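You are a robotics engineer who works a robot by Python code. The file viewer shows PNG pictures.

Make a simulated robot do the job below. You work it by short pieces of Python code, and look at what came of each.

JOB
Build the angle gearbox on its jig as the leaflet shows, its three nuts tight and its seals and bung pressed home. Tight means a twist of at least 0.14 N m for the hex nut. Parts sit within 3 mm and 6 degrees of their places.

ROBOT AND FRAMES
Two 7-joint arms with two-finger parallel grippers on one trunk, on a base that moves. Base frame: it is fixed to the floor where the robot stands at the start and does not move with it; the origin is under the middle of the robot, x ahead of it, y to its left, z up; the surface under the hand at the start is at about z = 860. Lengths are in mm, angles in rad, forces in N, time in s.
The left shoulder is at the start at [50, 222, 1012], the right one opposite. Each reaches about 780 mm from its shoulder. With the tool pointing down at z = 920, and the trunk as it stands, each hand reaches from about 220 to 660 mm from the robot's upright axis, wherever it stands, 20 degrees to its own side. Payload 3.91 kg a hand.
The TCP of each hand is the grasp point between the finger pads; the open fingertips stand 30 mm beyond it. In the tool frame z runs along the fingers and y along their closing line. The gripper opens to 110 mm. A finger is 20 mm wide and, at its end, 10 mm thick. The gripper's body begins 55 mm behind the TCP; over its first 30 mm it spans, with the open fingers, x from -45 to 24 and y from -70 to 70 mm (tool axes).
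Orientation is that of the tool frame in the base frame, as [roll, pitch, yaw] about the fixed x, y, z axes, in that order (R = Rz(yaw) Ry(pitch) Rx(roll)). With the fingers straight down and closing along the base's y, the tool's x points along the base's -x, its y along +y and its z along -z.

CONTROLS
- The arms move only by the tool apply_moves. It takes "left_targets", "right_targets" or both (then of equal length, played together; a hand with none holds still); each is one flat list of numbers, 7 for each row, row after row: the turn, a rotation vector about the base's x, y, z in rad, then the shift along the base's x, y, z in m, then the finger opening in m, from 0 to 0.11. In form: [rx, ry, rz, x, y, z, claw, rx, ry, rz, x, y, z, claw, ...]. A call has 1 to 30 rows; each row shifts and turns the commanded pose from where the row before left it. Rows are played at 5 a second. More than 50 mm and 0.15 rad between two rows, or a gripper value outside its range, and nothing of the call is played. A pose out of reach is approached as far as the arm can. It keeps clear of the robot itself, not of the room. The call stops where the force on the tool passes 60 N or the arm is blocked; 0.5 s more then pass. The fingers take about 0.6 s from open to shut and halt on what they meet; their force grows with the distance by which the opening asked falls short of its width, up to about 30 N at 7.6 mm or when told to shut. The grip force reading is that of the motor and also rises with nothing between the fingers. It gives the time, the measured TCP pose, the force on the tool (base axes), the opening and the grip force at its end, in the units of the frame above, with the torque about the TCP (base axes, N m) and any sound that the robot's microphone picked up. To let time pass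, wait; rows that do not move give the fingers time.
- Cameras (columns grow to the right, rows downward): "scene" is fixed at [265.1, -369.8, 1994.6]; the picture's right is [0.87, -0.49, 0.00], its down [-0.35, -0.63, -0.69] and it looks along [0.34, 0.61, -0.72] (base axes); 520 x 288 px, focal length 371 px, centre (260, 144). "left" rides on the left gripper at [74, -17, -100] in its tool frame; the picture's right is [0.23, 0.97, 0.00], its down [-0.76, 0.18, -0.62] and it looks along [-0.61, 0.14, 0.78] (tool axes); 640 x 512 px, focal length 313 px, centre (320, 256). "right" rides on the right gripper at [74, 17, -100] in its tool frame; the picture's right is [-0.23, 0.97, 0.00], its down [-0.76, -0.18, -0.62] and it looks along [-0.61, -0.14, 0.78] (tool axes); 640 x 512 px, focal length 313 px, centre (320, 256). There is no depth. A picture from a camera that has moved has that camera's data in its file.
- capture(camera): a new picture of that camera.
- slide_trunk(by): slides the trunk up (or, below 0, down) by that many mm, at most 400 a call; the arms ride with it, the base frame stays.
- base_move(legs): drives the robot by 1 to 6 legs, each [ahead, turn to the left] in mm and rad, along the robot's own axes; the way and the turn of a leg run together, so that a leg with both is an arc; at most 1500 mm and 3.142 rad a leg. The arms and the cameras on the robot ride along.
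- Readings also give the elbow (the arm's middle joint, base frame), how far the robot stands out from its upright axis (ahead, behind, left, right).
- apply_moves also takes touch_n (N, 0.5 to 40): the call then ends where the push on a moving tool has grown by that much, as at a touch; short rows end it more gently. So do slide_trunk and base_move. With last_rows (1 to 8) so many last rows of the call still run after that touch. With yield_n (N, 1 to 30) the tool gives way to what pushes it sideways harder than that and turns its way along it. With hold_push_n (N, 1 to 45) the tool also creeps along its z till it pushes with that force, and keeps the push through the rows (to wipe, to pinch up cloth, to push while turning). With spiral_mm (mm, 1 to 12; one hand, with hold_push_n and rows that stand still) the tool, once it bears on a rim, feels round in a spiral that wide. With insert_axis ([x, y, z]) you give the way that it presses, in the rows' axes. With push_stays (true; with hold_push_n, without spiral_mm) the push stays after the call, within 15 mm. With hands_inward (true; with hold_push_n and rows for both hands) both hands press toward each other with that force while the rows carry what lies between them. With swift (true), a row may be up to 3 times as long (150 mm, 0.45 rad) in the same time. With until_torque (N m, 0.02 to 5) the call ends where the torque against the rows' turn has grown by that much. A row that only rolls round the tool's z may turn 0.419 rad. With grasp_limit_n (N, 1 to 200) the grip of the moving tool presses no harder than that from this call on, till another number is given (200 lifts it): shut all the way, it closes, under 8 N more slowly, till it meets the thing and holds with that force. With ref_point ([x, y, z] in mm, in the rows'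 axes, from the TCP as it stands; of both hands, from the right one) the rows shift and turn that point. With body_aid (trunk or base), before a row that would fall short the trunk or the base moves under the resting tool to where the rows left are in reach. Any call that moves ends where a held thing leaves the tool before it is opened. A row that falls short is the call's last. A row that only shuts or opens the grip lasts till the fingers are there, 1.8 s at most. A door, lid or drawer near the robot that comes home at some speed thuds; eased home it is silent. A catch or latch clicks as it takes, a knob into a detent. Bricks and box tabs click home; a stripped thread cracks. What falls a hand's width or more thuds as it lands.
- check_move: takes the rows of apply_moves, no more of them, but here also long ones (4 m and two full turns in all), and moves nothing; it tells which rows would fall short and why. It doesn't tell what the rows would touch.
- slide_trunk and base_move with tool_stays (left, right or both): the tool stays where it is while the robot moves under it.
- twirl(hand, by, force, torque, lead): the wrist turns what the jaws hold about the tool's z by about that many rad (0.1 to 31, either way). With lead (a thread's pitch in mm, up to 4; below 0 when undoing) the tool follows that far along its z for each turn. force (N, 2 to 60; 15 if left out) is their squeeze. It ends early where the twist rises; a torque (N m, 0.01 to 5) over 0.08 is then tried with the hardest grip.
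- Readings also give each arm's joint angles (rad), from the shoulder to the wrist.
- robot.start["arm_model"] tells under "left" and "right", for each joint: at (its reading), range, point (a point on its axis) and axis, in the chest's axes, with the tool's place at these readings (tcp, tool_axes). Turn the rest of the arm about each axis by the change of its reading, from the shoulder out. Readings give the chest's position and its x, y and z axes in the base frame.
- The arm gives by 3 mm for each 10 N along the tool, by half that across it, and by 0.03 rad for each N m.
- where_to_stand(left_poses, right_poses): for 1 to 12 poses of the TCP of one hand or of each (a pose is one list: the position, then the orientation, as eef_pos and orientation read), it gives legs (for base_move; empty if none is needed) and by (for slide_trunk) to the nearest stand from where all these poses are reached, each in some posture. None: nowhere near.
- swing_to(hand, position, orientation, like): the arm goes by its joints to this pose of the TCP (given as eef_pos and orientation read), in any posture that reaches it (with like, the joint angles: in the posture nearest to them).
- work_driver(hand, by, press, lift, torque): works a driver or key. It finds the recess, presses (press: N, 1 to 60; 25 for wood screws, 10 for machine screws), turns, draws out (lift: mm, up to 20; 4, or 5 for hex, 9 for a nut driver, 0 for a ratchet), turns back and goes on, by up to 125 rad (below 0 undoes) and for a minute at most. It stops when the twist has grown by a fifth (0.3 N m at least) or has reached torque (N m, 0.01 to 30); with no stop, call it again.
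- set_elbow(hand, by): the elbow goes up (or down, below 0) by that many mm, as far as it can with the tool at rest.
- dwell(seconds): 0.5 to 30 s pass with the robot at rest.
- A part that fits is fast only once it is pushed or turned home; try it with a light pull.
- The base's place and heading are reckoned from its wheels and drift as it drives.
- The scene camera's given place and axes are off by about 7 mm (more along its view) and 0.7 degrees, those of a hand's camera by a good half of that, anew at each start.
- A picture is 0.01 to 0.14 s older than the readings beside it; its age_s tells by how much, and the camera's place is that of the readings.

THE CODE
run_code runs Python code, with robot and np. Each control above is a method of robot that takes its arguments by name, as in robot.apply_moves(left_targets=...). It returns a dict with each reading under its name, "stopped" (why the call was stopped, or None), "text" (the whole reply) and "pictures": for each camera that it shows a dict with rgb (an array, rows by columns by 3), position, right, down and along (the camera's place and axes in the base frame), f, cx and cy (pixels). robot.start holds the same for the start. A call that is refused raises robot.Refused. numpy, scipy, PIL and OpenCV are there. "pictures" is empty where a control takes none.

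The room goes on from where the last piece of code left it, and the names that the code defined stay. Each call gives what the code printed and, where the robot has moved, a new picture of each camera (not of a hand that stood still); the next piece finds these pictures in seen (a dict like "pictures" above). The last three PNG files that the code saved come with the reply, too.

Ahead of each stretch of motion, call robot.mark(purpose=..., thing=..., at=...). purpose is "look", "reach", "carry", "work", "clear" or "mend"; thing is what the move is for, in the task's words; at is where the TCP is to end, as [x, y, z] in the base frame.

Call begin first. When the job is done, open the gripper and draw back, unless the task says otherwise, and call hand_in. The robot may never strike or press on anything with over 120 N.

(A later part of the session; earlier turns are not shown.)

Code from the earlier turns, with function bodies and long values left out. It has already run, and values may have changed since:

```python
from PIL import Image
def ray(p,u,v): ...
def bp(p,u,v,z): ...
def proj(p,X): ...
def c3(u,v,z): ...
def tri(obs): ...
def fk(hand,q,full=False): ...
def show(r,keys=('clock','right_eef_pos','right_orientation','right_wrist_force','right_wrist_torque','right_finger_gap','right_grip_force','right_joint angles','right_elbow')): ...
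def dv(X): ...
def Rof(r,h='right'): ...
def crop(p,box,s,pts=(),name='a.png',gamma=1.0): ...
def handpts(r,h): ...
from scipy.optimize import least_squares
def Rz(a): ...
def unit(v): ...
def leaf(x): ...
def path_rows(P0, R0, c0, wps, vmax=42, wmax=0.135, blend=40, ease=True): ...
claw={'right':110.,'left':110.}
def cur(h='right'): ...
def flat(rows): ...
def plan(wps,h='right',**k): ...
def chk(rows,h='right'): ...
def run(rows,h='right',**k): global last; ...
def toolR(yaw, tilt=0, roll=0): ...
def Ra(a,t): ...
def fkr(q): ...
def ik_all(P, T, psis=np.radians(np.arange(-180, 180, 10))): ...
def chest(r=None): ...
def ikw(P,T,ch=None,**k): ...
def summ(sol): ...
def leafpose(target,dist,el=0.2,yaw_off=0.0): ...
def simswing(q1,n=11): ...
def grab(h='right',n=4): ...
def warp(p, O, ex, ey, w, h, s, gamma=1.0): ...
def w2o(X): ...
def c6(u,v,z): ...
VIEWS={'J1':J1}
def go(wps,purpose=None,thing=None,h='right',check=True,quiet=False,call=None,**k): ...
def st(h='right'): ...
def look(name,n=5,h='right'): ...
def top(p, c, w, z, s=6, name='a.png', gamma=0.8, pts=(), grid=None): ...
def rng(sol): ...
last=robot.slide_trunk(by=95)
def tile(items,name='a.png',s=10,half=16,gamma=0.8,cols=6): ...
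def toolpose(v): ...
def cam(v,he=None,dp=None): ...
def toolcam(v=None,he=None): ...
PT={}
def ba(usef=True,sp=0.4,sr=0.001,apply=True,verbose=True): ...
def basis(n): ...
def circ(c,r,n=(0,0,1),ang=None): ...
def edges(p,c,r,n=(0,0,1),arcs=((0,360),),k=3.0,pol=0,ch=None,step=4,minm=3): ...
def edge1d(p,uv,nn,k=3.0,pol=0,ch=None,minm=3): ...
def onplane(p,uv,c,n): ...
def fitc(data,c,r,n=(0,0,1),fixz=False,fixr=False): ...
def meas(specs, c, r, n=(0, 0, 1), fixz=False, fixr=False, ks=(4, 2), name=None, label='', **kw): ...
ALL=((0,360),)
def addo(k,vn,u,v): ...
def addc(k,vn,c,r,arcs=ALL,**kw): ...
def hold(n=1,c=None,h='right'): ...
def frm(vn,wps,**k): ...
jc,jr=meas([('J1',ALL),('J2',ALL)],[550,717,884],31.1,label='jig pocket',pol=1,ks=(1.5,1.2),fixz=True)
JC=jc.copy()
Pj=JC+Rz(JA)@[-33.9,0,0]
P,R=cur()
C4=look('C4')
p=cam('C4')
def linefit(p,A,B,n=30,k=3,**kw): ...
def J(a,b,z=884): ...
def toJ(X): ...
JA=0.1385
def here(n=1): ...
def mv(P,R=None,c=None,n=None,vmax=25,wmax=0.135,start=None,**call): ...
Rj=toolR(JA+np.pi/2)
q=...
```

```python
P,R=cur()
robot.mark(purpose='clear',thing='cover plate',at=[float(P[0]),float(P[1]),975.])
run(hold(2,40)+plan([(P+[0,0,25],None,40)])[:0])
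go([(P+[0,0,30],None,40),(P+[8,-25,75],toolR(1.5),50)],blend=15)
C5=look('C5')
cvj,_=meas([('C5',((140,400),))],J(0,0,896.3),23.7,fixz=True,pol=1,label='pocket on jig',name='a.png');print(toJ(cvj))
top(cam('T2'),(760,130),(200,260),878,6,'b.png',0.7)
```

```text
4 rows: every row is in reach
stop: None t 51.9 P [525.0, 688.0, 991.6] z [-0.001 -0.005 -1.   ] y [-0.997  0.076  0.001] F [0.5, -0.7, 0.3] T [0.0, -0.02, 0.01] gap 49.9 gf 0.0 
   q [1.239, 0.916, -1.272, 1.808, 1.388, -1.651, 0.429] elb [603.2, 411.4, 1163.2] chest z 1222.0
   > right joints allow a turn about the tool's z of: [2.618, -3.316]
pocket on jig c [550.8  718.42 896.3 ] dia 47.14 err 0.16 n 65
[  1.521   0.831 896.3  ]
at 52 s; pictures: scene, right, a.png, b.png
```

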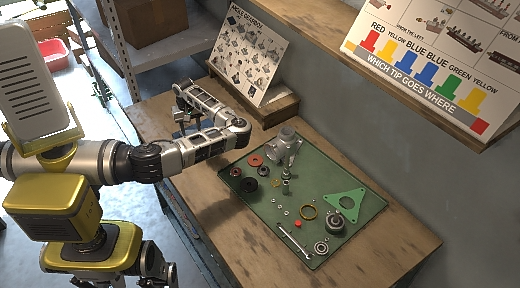

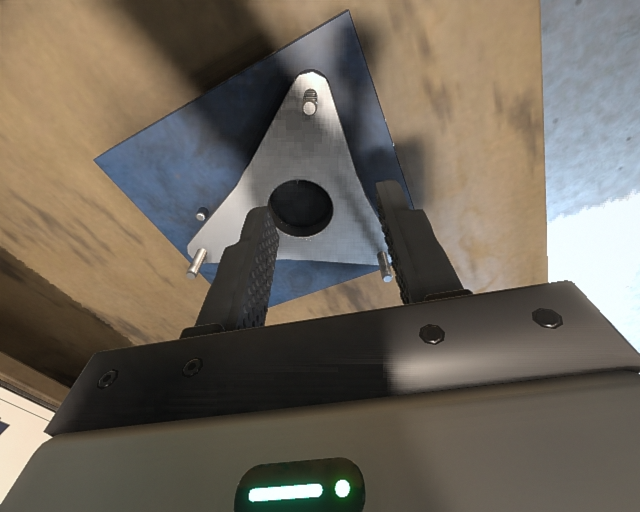

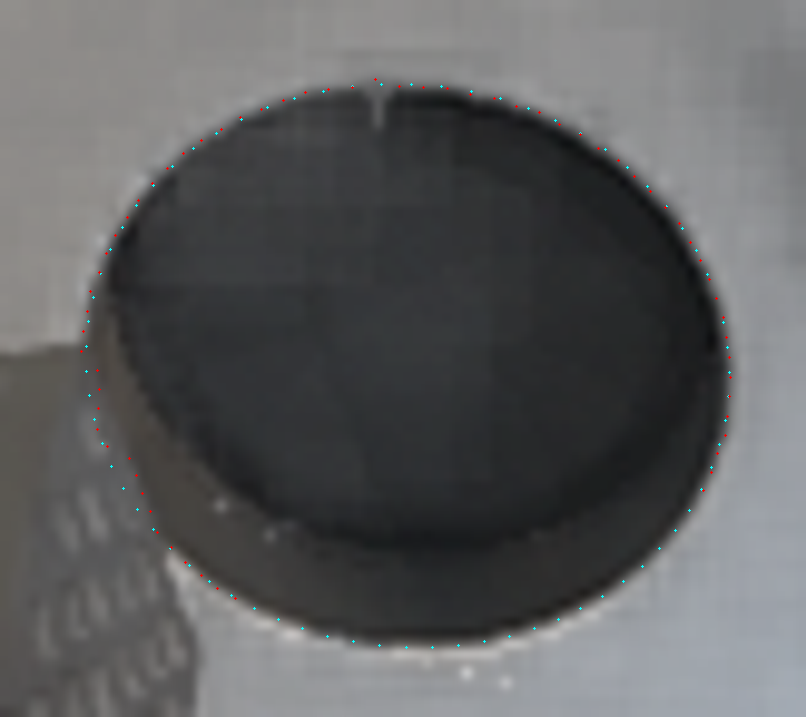

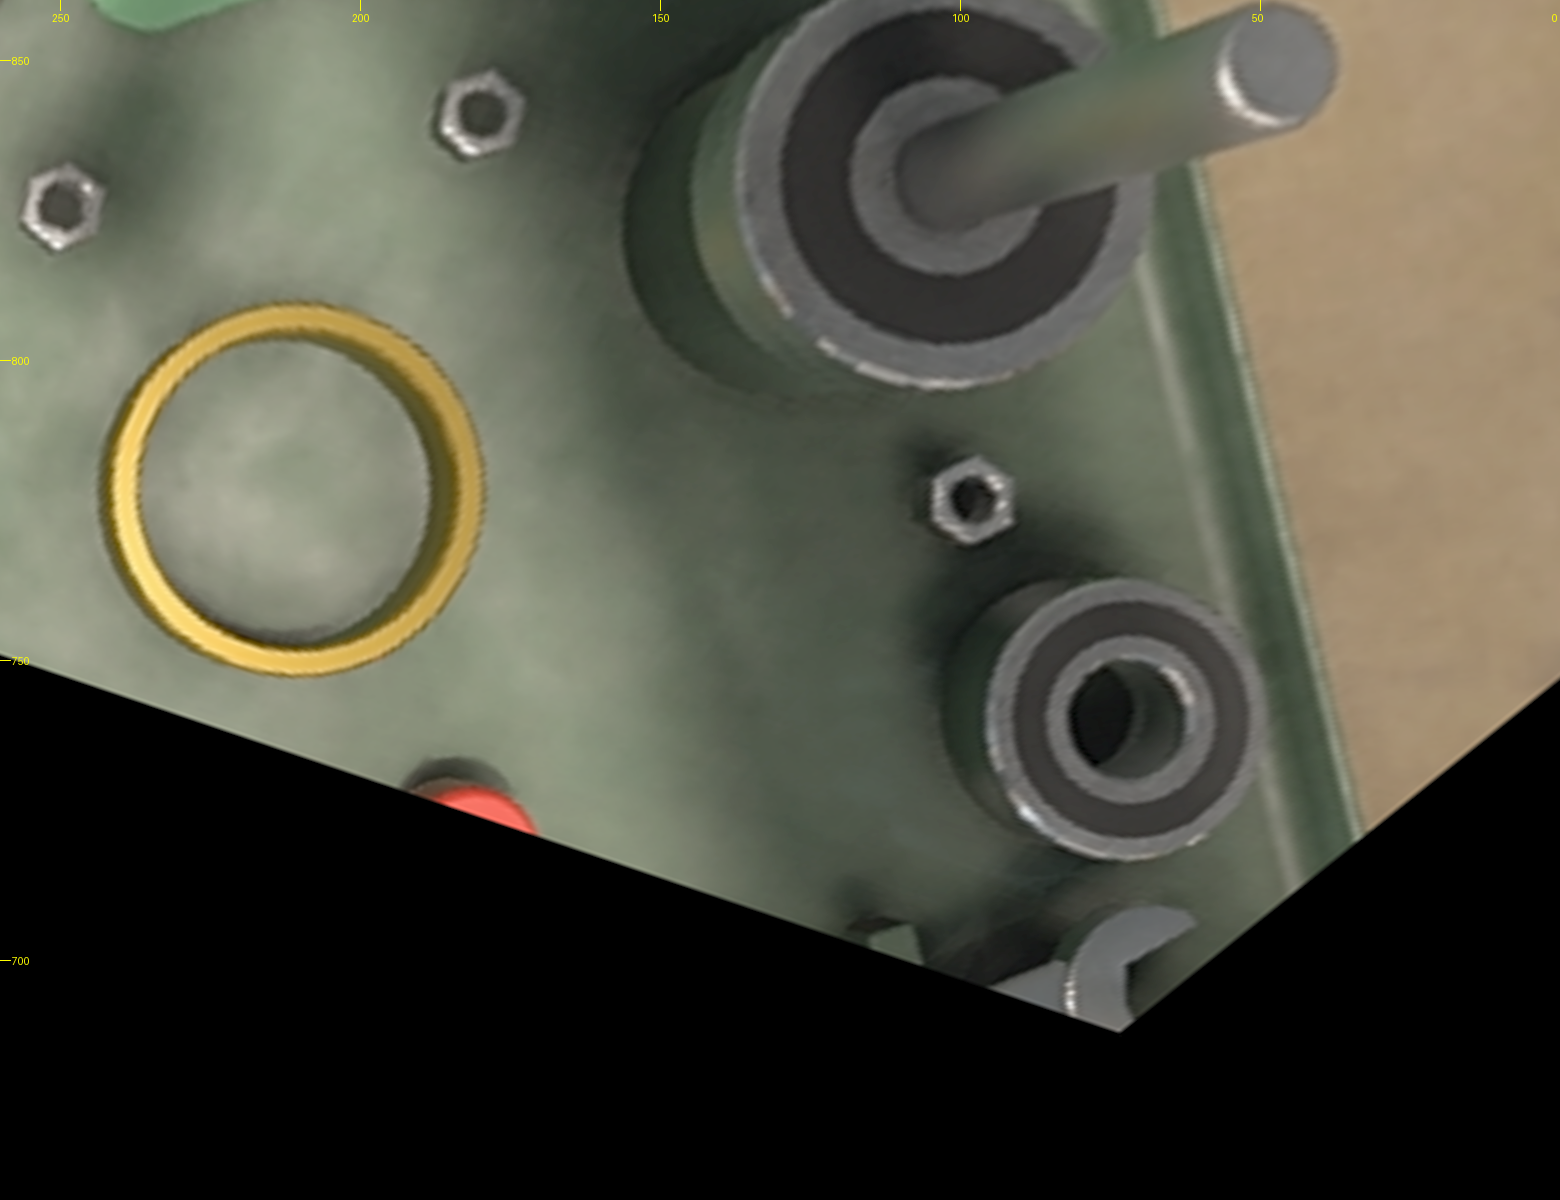

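```python
JE=[((-74.5,-90),(-74.5,90),(-1,0)),((-74.5,90),(115.5,90),(0,1)),((115.5,90),(115.5,-90),(1,0)),((115.5,-90),(-74.5,-90),(0,-1))]
def reg(v,name=None,verbose=True):
    if isinstance(v,str): v=VIEWS[v]
    v['d']=np.zeros(6);img=v['rgb'].astype(float)
    for k in (3.5,1.5):
        p=cam(v);data=[]
        for A_,B_,nr in JE:
            cj=toJ(p['position'])[:2];z=884. if (cj-A_)@np.array(nr)<0 else 861.
            if z!=884: continue
            ab=np.linspace(A_,B_,60)[1:-1];X=np.array([J(*q,z) for q in ab]);ok=(X-p['position'])@p['along']>20;X=X[ok];ab=ab[ok]
            if len(X)<2: continue
            uv=proj(p,X);o=proj(p,np.array([J(*(q+nr),z) for q in ab]))-uv;t=unit(uv[-1]-uv[0]);nn=np.array([t[1],-t[0]]);nn*=np.sign(o[0]@nn)
            ok=(uv[:,0]>8)&(uv[:,0]<632)&(uv[:,1]>8)&(uv[:,1]<420);uv=uv[ok]
            if not len(uv): continue
            g=lambda q:img[q[:,1].astype(int),q[:,0].astype(int)]
            ci=g(uv-nn*(k+2));co=g(uv+nn*(k+2));ok=((ci[:,2]-ci[:,0])/(ci.sum(1)+20)>0.02)&((co[:,0]-co[:,2])/(co.sum(1)+20)>0.08);uv=uv[ok]
            if len(uv)<3: continue
            e=edge1d(p,uv,np.tile(nn,(len(uv),1)),k,1,[1,0,-0.3],1.5)
            if len(e)>2: data.append((e,np.array(A_),np.array(nr),z))
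        def f(x):
            q=cam(v,dp=x);res=[]
            for e,A_,nr,z in data:
                W=onplane(q,e,[0,0,z],np.array([0,0,1.]));res+=list(((toJ(W)[:,:2]-A_)@nr)*313/((W-q['position'])@q['along'])/0.3/np.sqrt(max(1,len(e)/6)))
            return np.r_[res,x[:3]/0.7,x[3:]/0.0015]
        s=least_squares(f,np.zeros(6),loss='soft_l1',x_scale=[1,1,1,.002,.002,.002]);v['d']=s.x
    q=cam(v)
    if verbose: print('reg',[len(d[0]) for d in data],'d',s.x[:3].round(2),(s.x[3:]*1000).round(1),'cost',round(s.cost,1),'TCP in J',toJ(q['P']).round(2),'z',(Rz(JA).T@q['R'][:,2]).round(4))
    if name: crop(q,(0,0,640,400),2.8,np.vstack([d[0] for d in data]),name)
    return q
for n in ('J1','J2','C4','C5'): reg(n,'b.png')
cvj,_=meas([('C5',((140,400),))],J(0,0,896.3),23.7,fixz=True,pol=1,label='pocket on jig');print(toJ(cvj))
tile([('C5',190,274.5),('C5',388,278),('C5',309.6,108)],'a.png',s=14)
```

```text
reg [20, 31, 58, 37] d [-0.49  0.03 -0.65] [ 0.2  0.  -0.7] cost 4.6 TCP in J [   4.56   18.75 1029.37] z [ 0.001 -0.001 -1.   ]
reg [23, 58, 58, 34] d [-0.36  0.25 -1.14] [ 0.5 -0.5 -0.7] cost 23.3 TCP in J [   4.89   19.09 1122.66] z [ 0.002 -0.001 -1.   ]
reg [20, 19, 33, 20] d [ 0.01 -0.05 -0.25] [-0.7 -0.2 -0.2] cost 2.0 TCP in J [-35.86   1.42 944.37] z [ 0.006 -0.002 -1.   ]
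reg [24, 37, 38] d [-0.51 -0.58 -0.34] [-0.4  0.2 -1.3] cost 2.8 TCP in J [-29.22 -26.04 992.22] z [-0.003 -0.005 -1.   ]
pocket on jig c [550.23 717.58 896.3 ] dia 47.06 err 0.2 n 64
[  0.838   0.083 896.3  ]
at 52 s; pictures: b.png, a.png
```

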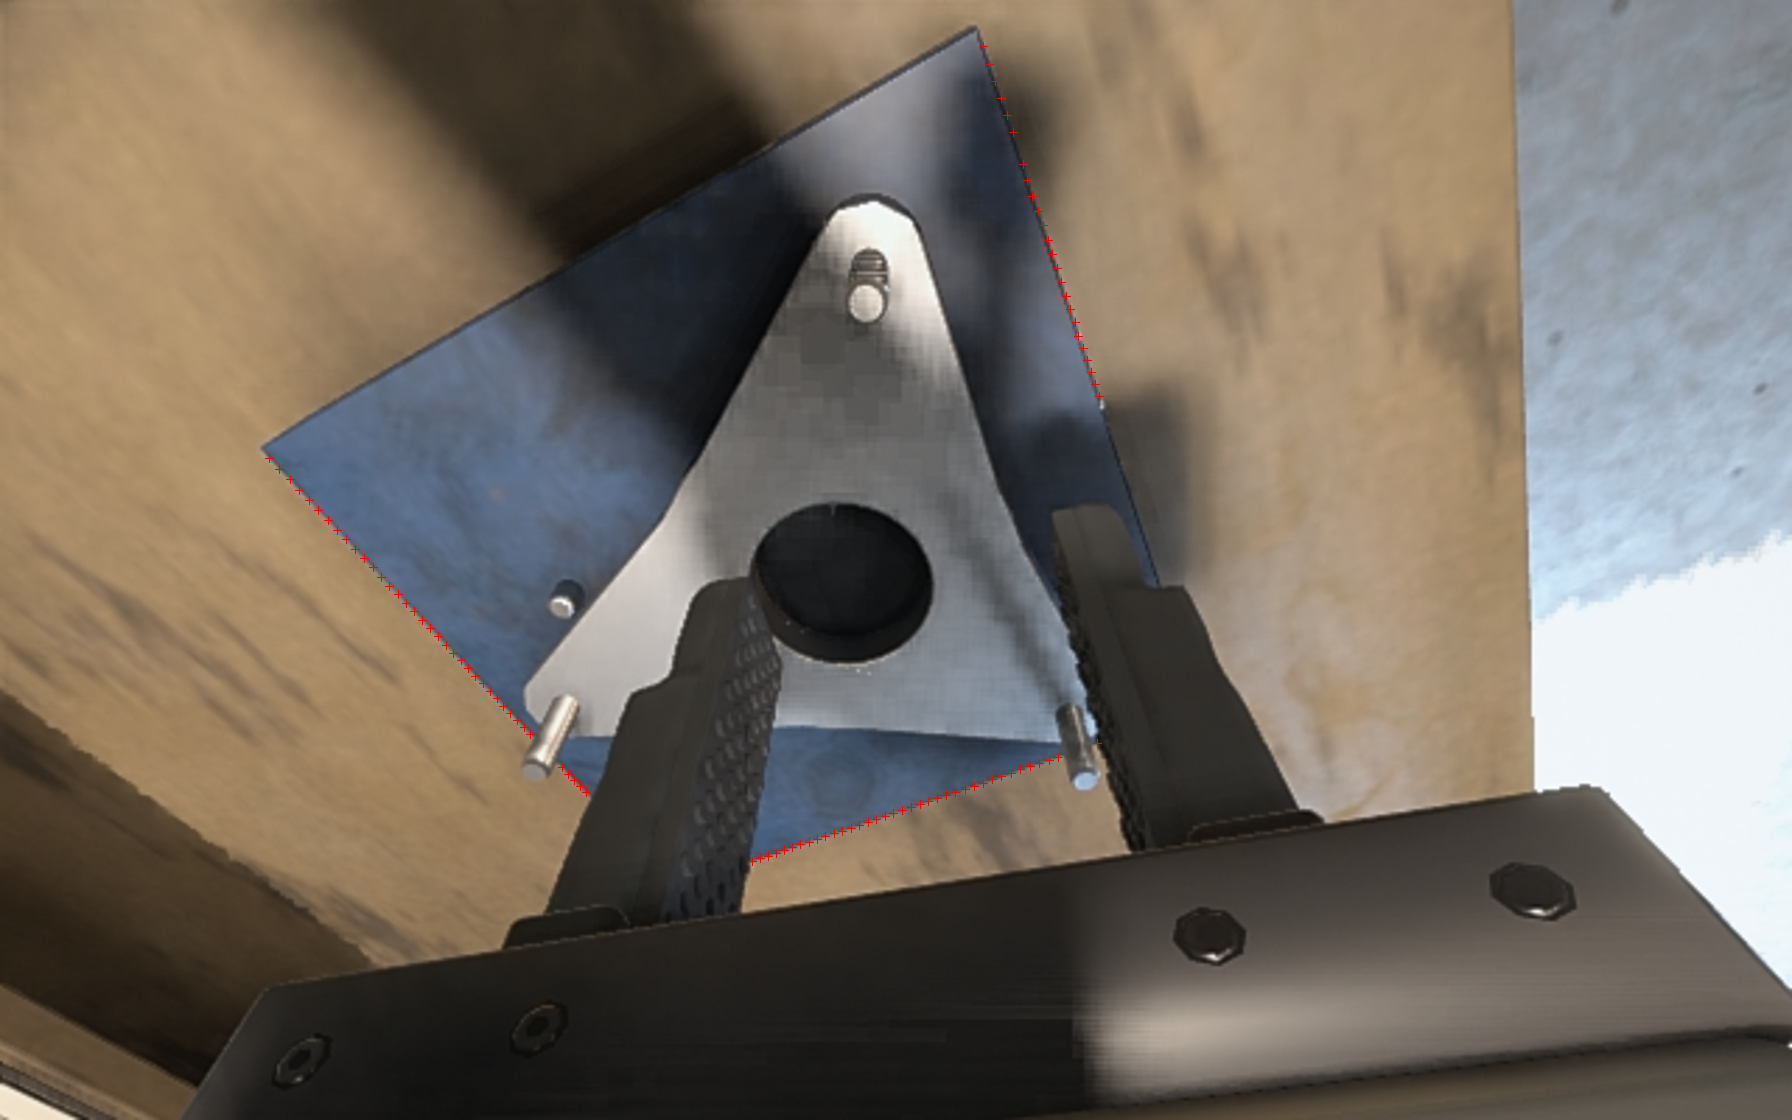

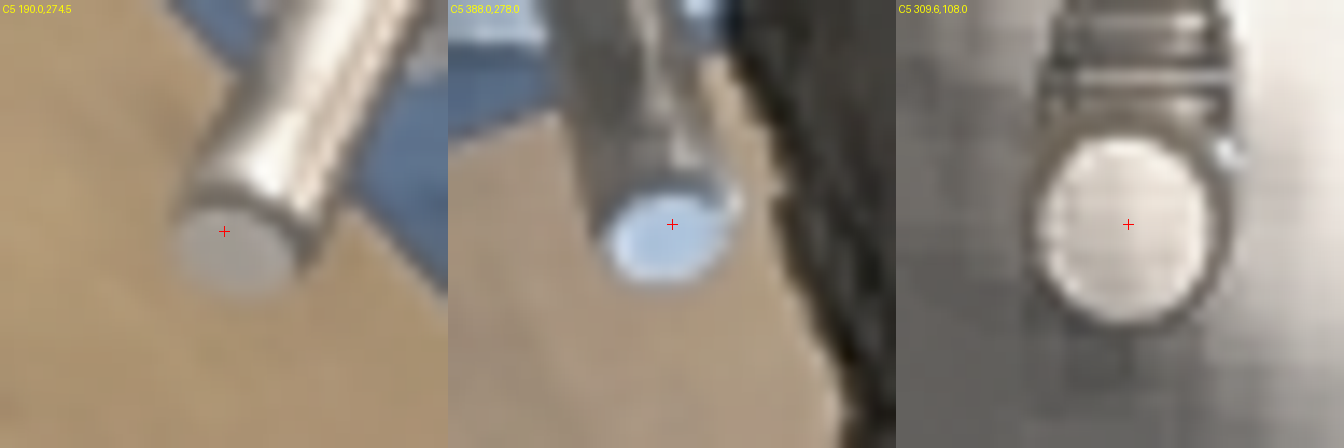

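```python
p=cam('C5')
for z in (925,926,927): print(z,[toJ(bp(p,u,v,z))[:2].round(1) for u,v in [(191,276),(387.5,278.9),(309.3,108.4)]])
go([((620,400,1010),toolR(0.8),60),((730,100,990),toolR(0.3),60),((740,72,950),toolR(0.3),60)],'reach','black bearing',blend=50)
B1=look('B1')
bc,br=meas([('B1',ALL),('T2',ALL)],[740,72,878],19.2,label='bearing seal outer',name='a.png',pol=1)
top(cam('B1'),(750,100),(180,240),878,7,'b.png',0.7)
```

```text
925 [array([88.8,  0.3]), array([-38.8,  64.3]), array([-38.8, -63.8])]
926 [array([87.9, -0.2]), array([-39. ,  63.3]), array([-39., -64.])]
927 [array([87.1, -0.8]), array([-39.1,  62.4]), array([-39.1, -64.2])]
18 rows: every row is in reach
stop: None t 55.9 P [738.8, 70.7, 949.8] z [-0.005 -0.001 -1.   ] y [-0.295  0.955  0.001] F [-0.4, 0.2, -0.3] T [-0.02, -0.02, 0.01] gap 60.1 gf 0.0 
   q [1.363, 2.159, -1.908, 1.14, 1.911, -1.171, -0.342] elb [469.6, 101.8, 1245.6] chest z 1221.8
   > right joints allow a turn about the tool's z of: [3.665, -2.618]
bearing seal outer c [740.2   70.02 876.23] dia 40.02 err 0.2 n 180
at 56 s; pictures: scene, right, a.png, b.png
```

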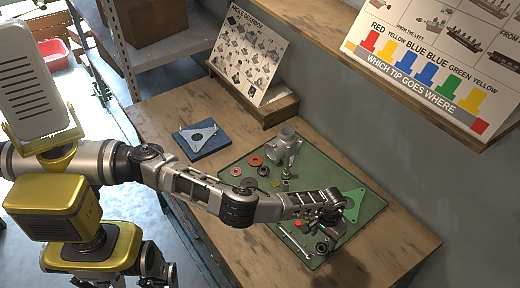

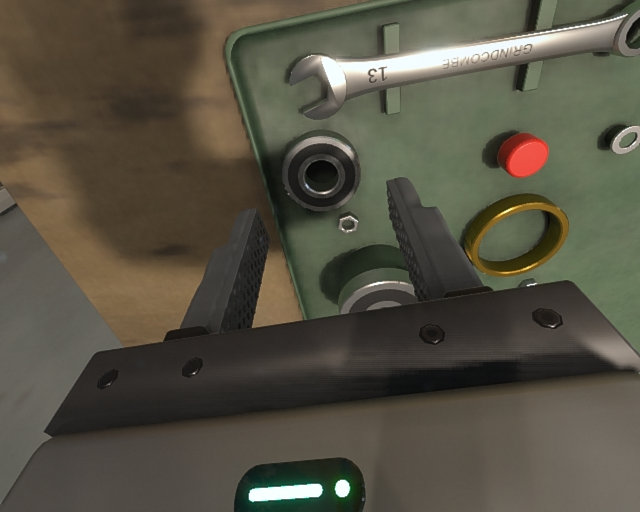

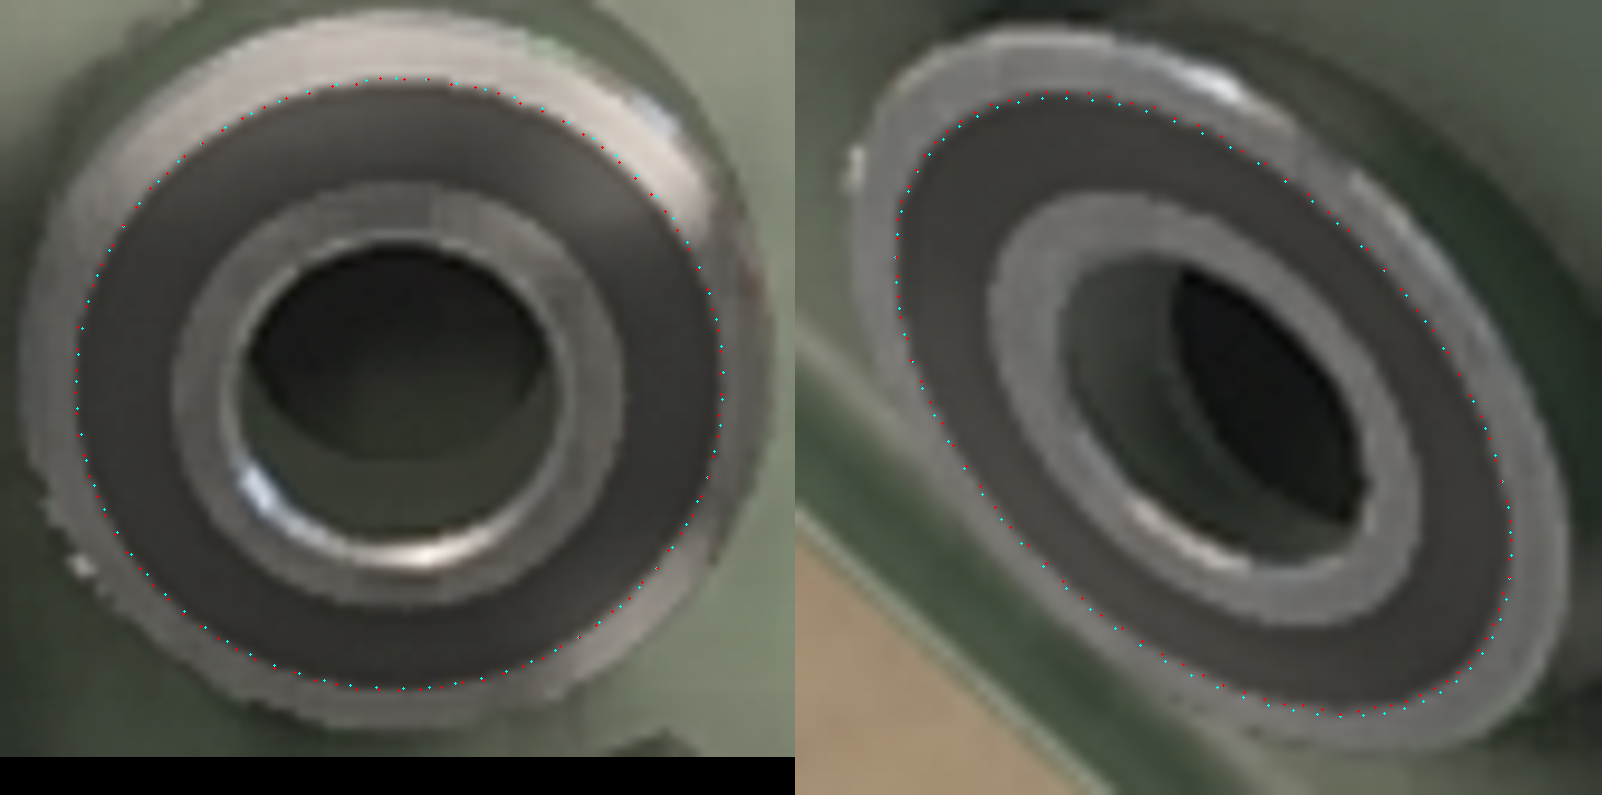

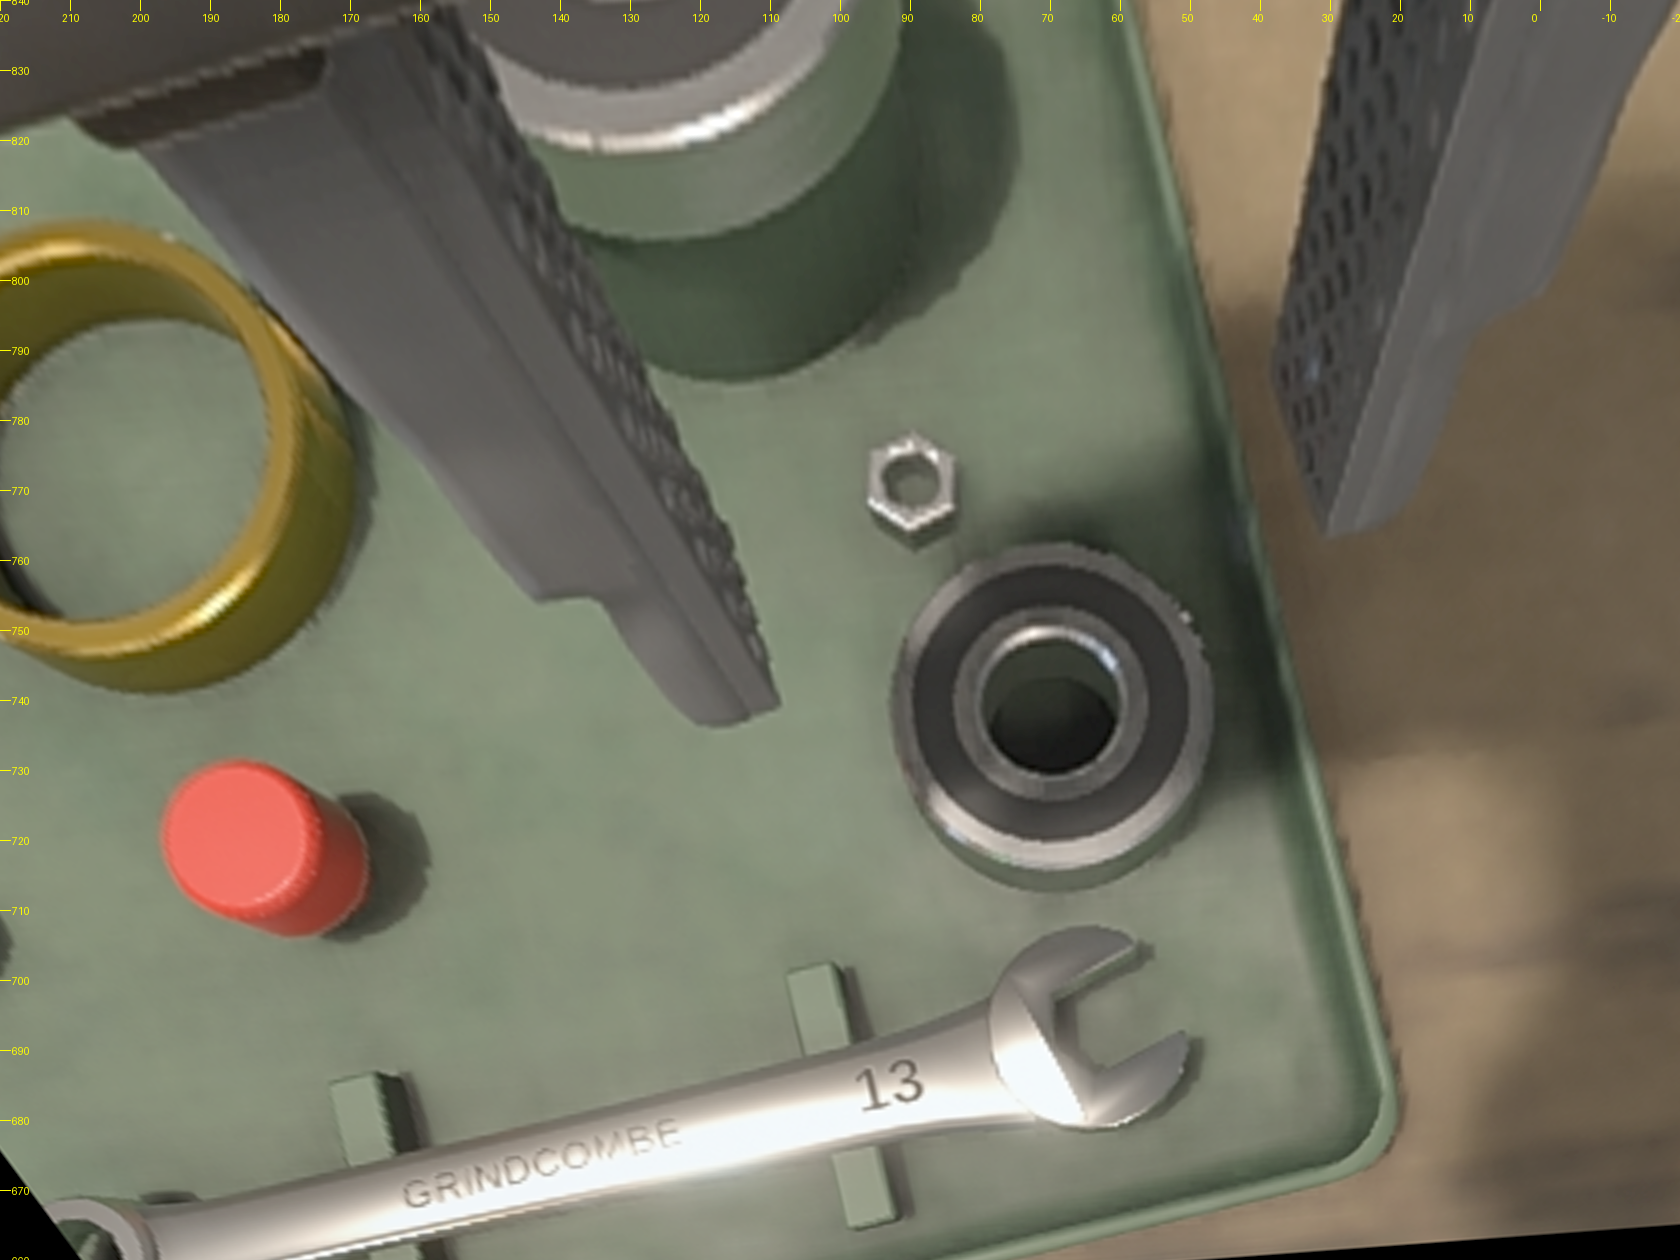

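```python
bc,br=meas([('B1',ALL)],[740,70,876.5],20,label='bearing',pol=1,fixz=True)
G=np.array([bc[0],bc[1],901.4])
robot.mark(purpose='reach',thing='black bearing',at=[float(x) for x in G])
q=mv(G,toolR(0.27),54,vmax=22,start=cam('B1'))
if abs(last['right_wrist_force'][2])<3:
    run(hold(2,0));st();B2=look('B2')
    pc,_=meas([(toolcam('B2'),((-70,70),(150,210)))],[0,0,24.9],20,label='in tool',pol=1,fixz=True,name='a.png')
```

```text
bearing c [740.19  69.93 876.5 ] dia 40.0 err 0.08 n 90
  now [741.95  70.35 905.88] J [ 101.37 -667.42  905.88] z [ 0.005 -0.005 -1.   ] F [0.1, 1.0, 8.2] T [-0.25, 0.01, 0.03] gap 54.1 None
at 57 s; pictures: scene, right
```

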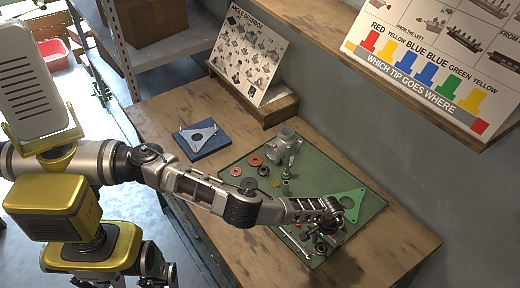

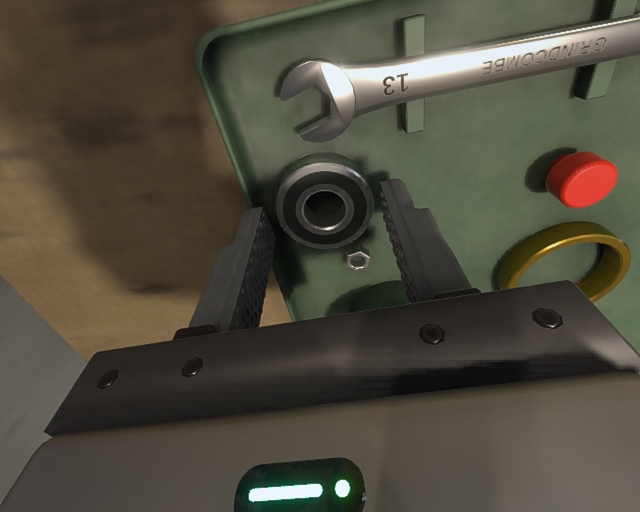

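```python
B2=look('B2')
crop(cam('B2'),(190,110,430,300),7,[],'a.png',0.6)
bc2,_=meas([('B1',ALL),('B2',ALL),('T2',ALL)],[740,70,876.5],20,label='bearing',pol=1)
ims=[top(cam(v),(715,50),(110,70),874,9,None,0.6) for v in ('T2','B1','B2')]
Image.fromarray(np.hstack([np.array(i) for i in ims])).save('b.png')
```

```text
bearing c [740.39  70.21 876.87] dia 39.96 err 0.52 n 270
at 57 s; pictures: a.png, b.png
```

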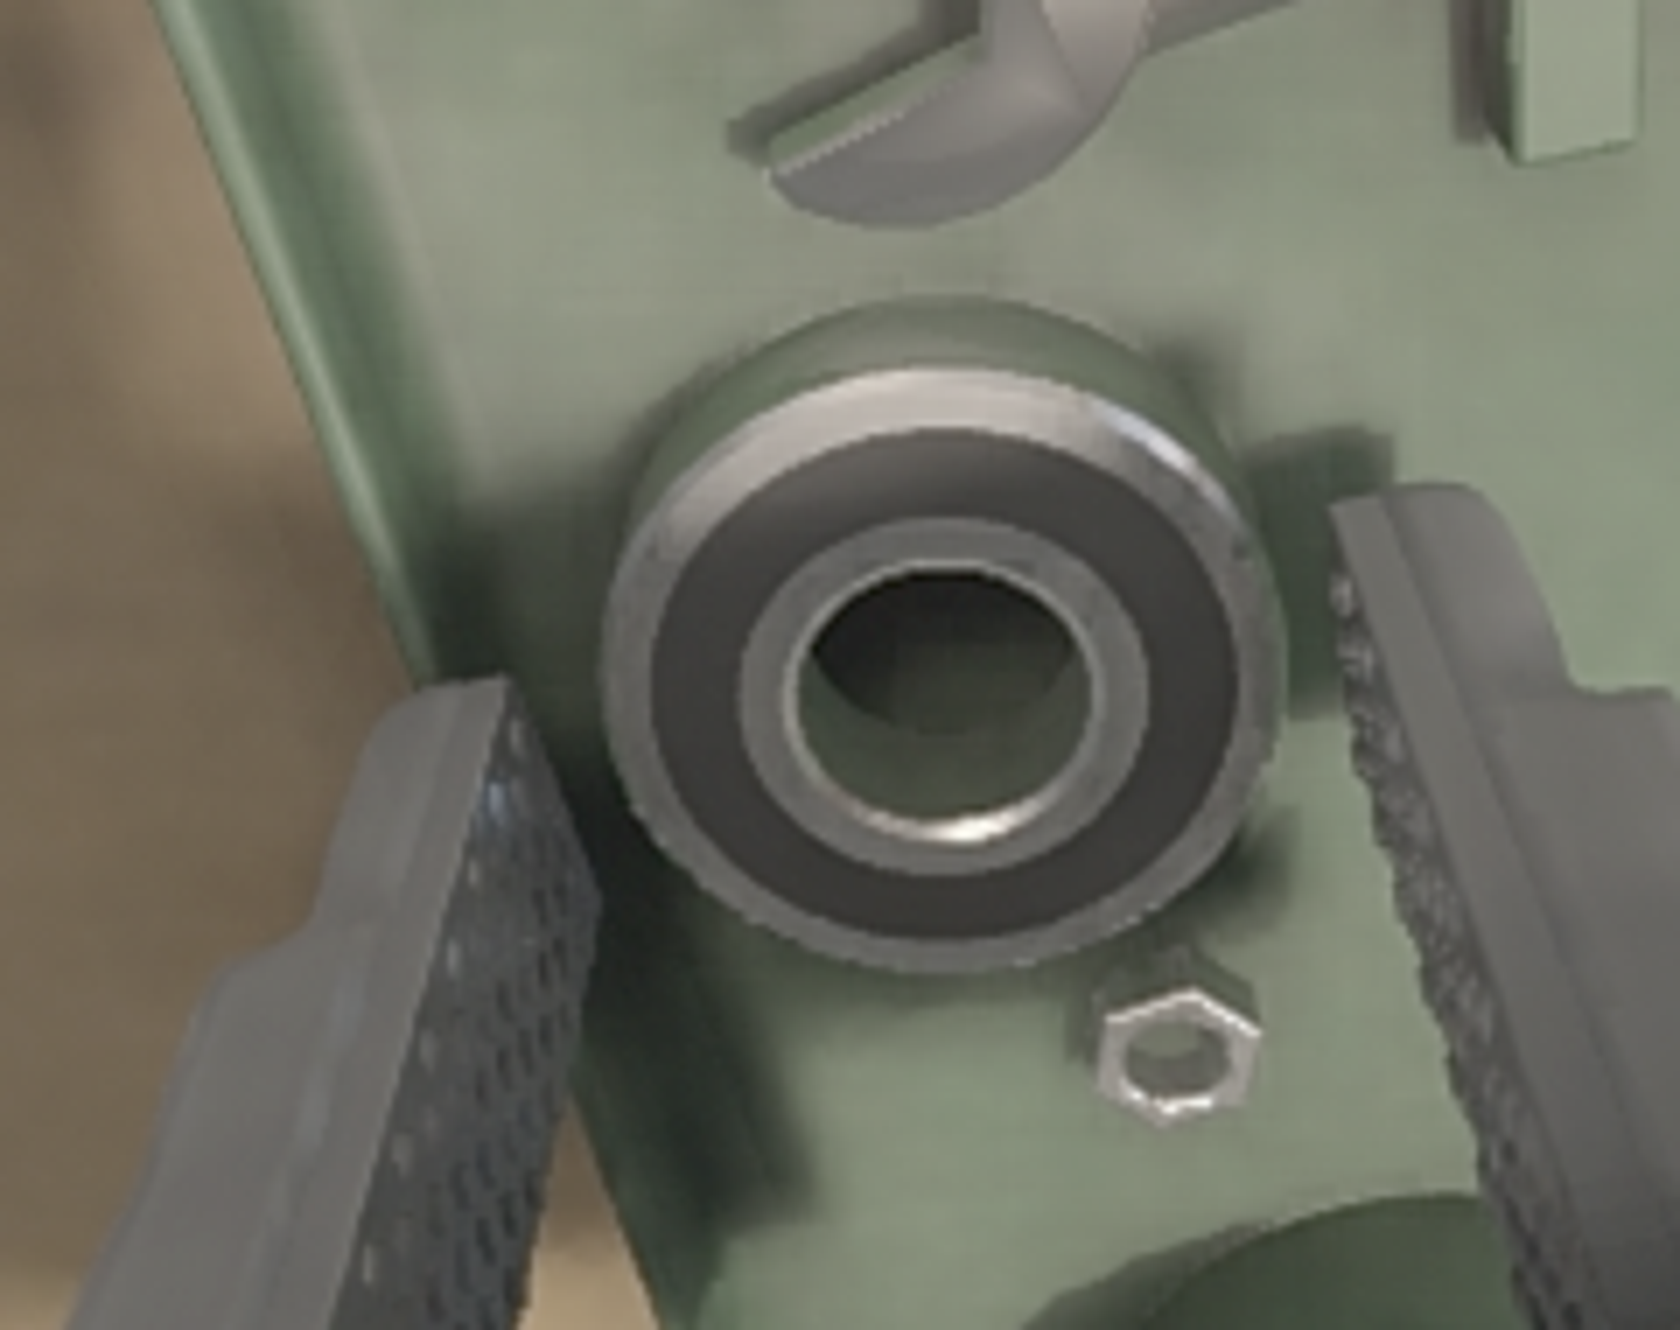

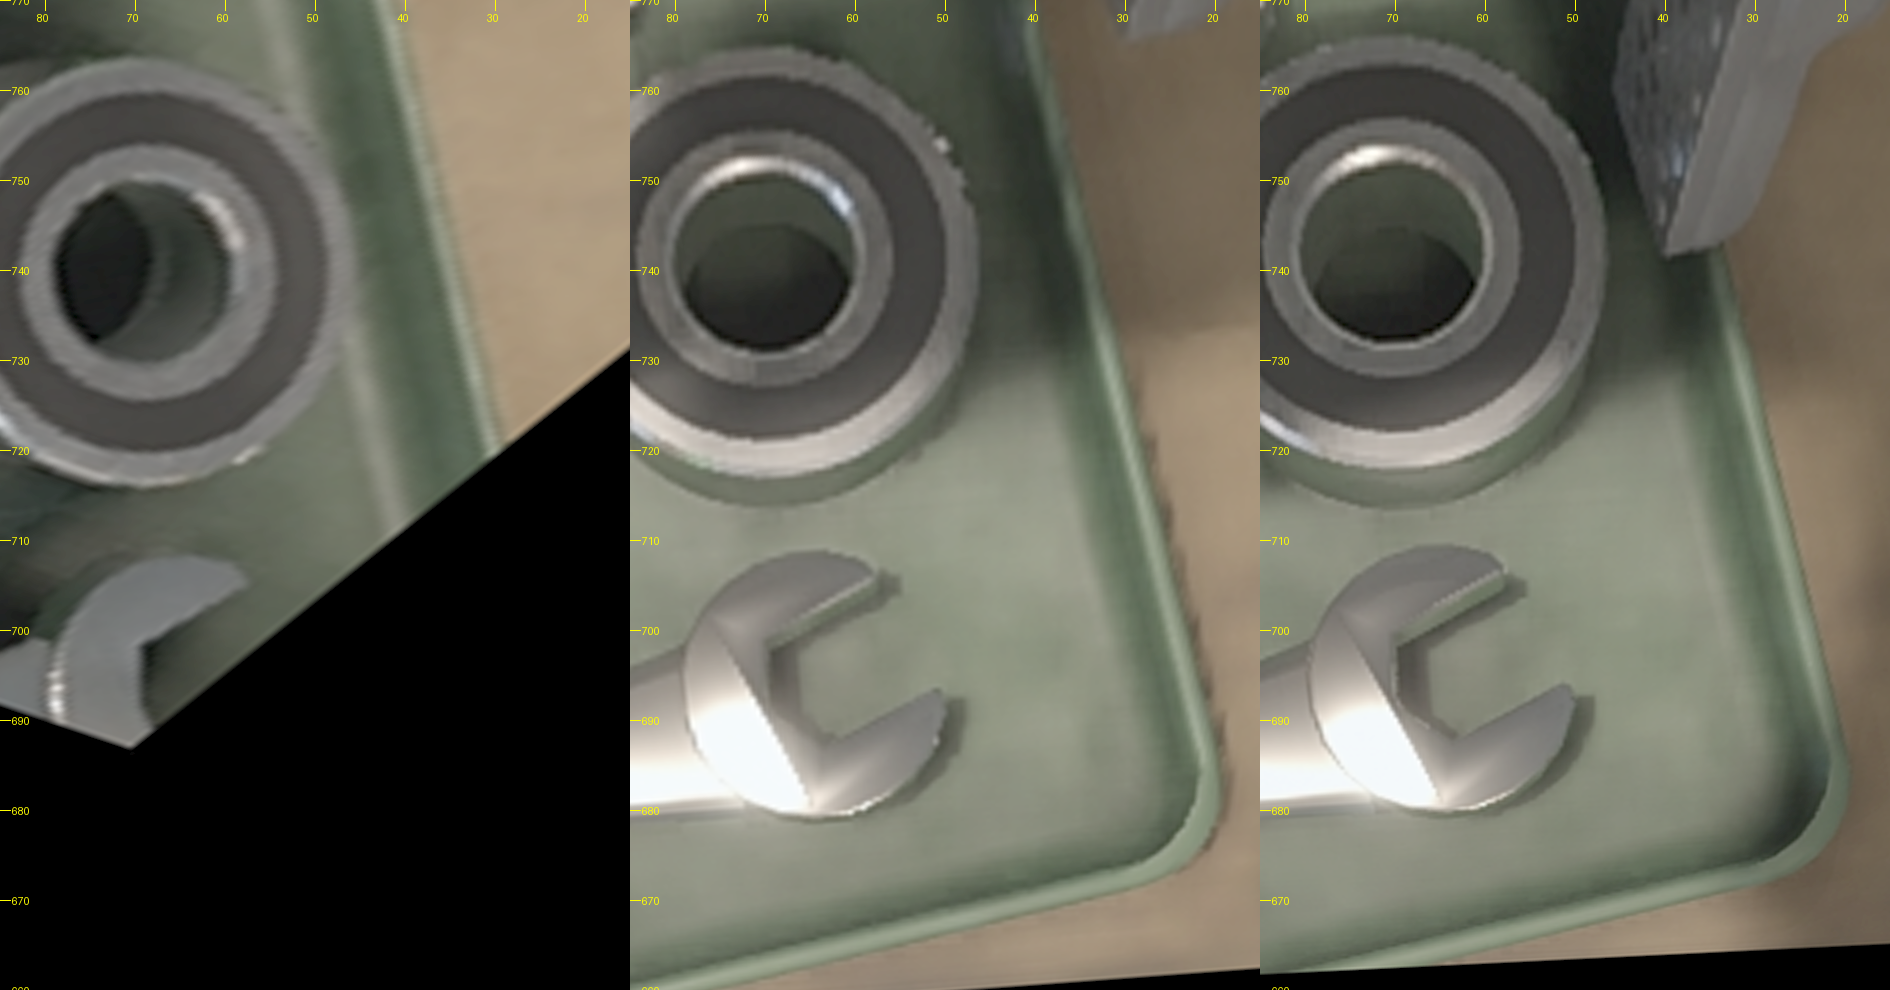

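```python
def rel(*steps,**call):
    # steps: (dx,dy,dz[,claw]) in mm
    rows=[];c=claw['right']
    for s in steps:
        if len(s)>3: c=s[3]
        rows.append([0,0,0,s[0]/1000,s[1]/1000,s[2]/1000,c/1000])
    run(rows,**call);return rep()
def rep():
    q=here();print('  now',q['P'].round(2),'J',toJ(q['P']).round(2),'z',q['R'][:,2].round(4),'F',last['right_wrist_force'],'T',last['right_wrist_torque'],'gap',last['right_finger_gap'],'gf',last['right_grip_force'],last['stopped'])
    for l in last['text'].split('\n'):
        if not l.startswith(('left','right','clock','trunk t','robot x','stands out','chest','stopped')): print('   >',l)
    return q
robot.mark(purpose='mend',thing='black bearing',at=[739.,75.,901.5])
q=rel((-1.2,1.5,1.0),(-1.0,1.5,0),(-0.6,1.5,-0.5),(-0.2,0.8,-0.5),(0,0,0))
B3=look('B3');crop(cam('B3'),(190,110,430,300),6,[],'a.png',0.6)
meas([('B3',ALL)],[740,71,876.7],20,label='bearing',pol=1,fixz=True)
```

```text
now [740.09  71.47 905.57] J [  99.68 -666.06  905.57] z [ 0.013 -0.014 -1.   ] F [4.6, -4.1, 7.7] T [-0.43, -0.16, 0.17] gap 55.0 gf 3.5 None
bearing c [740.52  69.74 876.7 ] dia 40.17 err 0.07 n 90
at 58 s; pictures: scene, a.png
```

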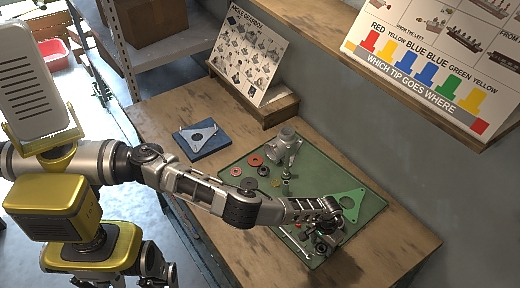

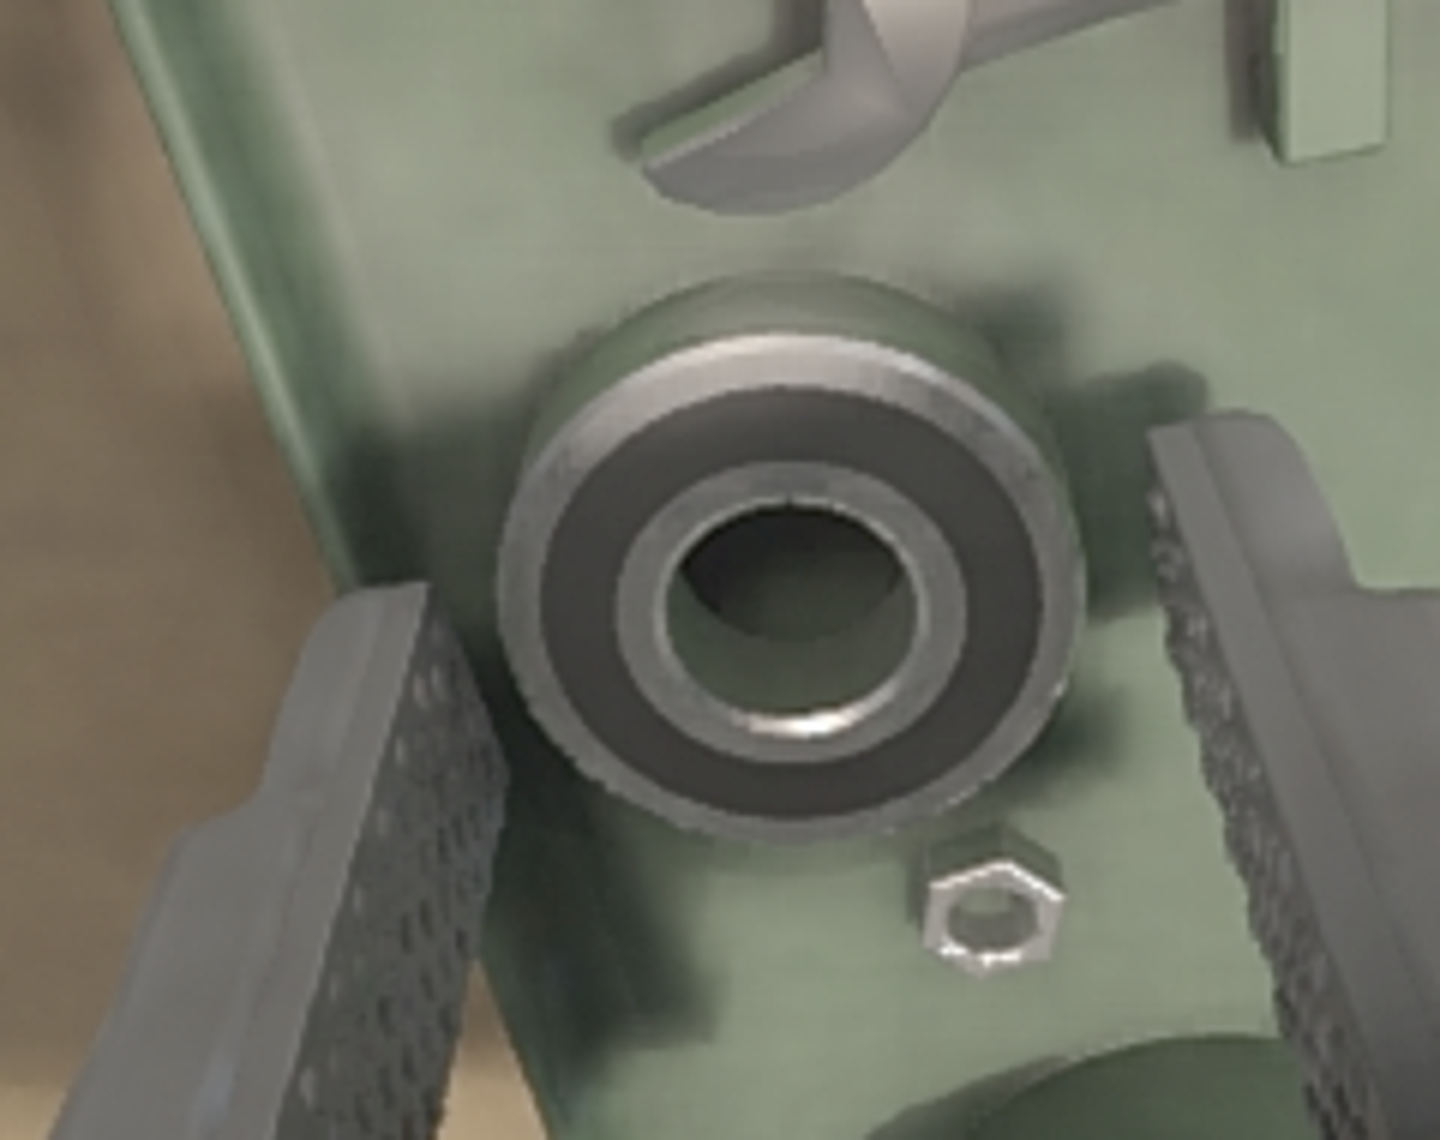

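```python
bc=np.array([740.3,69.9,877.])
yaw=-0.70;G=bc+Rz(yaw)@[-3,0,0]
rows=[[0,0,0,0.0015,-0.003,0.004,0.054],[0,0,0,0.001,-0.001,0.007,0.054]]
rows+=path_rows([739.7,71.2,914],toolR(0.27),54,[((G[0],G[1],914),toolR(yaw),53)],wmax=0.145)
run(rows);q=rep()
B4=look('B4');b4,_=meas([('B4',ALL)],[740,70,876.7],20,label='bearing',pol=1,fixz=True)
print('bearing in tool',q['R'].T@(b4-q['P']))
```

```text
now [739.04  71.82 913.98] J [  98.68 -665.56  913.98] z [ 0.006 -0.007 -1.   ] F [0.4, -0.6, -0.7] T [-0.01, 0.0, 0.0] gap 54.2 gf 0.0 None
bearing c [740.48  69.68 876.7 ] dia 40.22 err 0.09 n 90
bearing in tool [-2.157 -0.662 37.301]
at 61 s; pictures: scene, right
```

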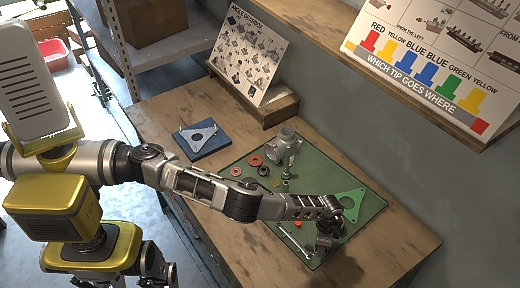

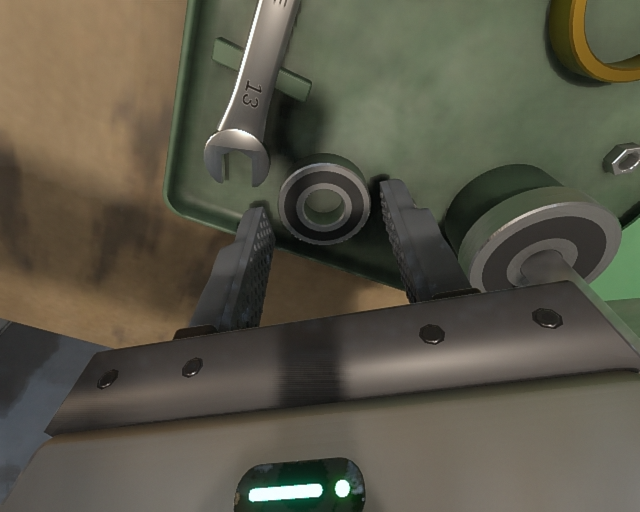

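```python
robot.mark(purpose='reach',thing='black bearing',at=[738.,72.,902.])
q=mv([G[0],G[1],902.0],toolR(yaw),54,vmax=6,touch_n=3)
if q['P'][2]<903.2:
    run(hold(2,0));st();B5=look('B5')
    pc,_=meas([(toolcam('B5'),((-70,70),(150,210)))],[-3,0,25.3],20,label='in tool',pol=1,fixz=True,name='a.png')
```

```text
now [737.82  71.88 900.9 ] J [  97.49 -665.34  900.9 ] z [ 0.002  0.003 -1.   ] F [-0.3, 0.4, -0.4] T [0.02, -0.02, 0.02] gap 54.2 None
stop: None t 62.6 P [736.9, 72.3, 900.6] z [ 0.     0.003 -1.   ] y [0.643 0.766 0.003] F [-1.1, -0.9, 0.1] T [-0.01, 0.01, 0.01] gap 45.2 gf 29.9 
   q [1.391, 2.082, -2.115, 1.08, 2.039, -1.016, 0.606] elb [489.2, 111.5, 1232.4] chest z 1222.2
   > right joints allow a turn about the tool's z of: [2.618, -3.665]
in tool c [-3.92 -0.24 25.3 ] dia 40.4 err 0.07 n 50
at 63 s; pictures: scene, right, a.png
```

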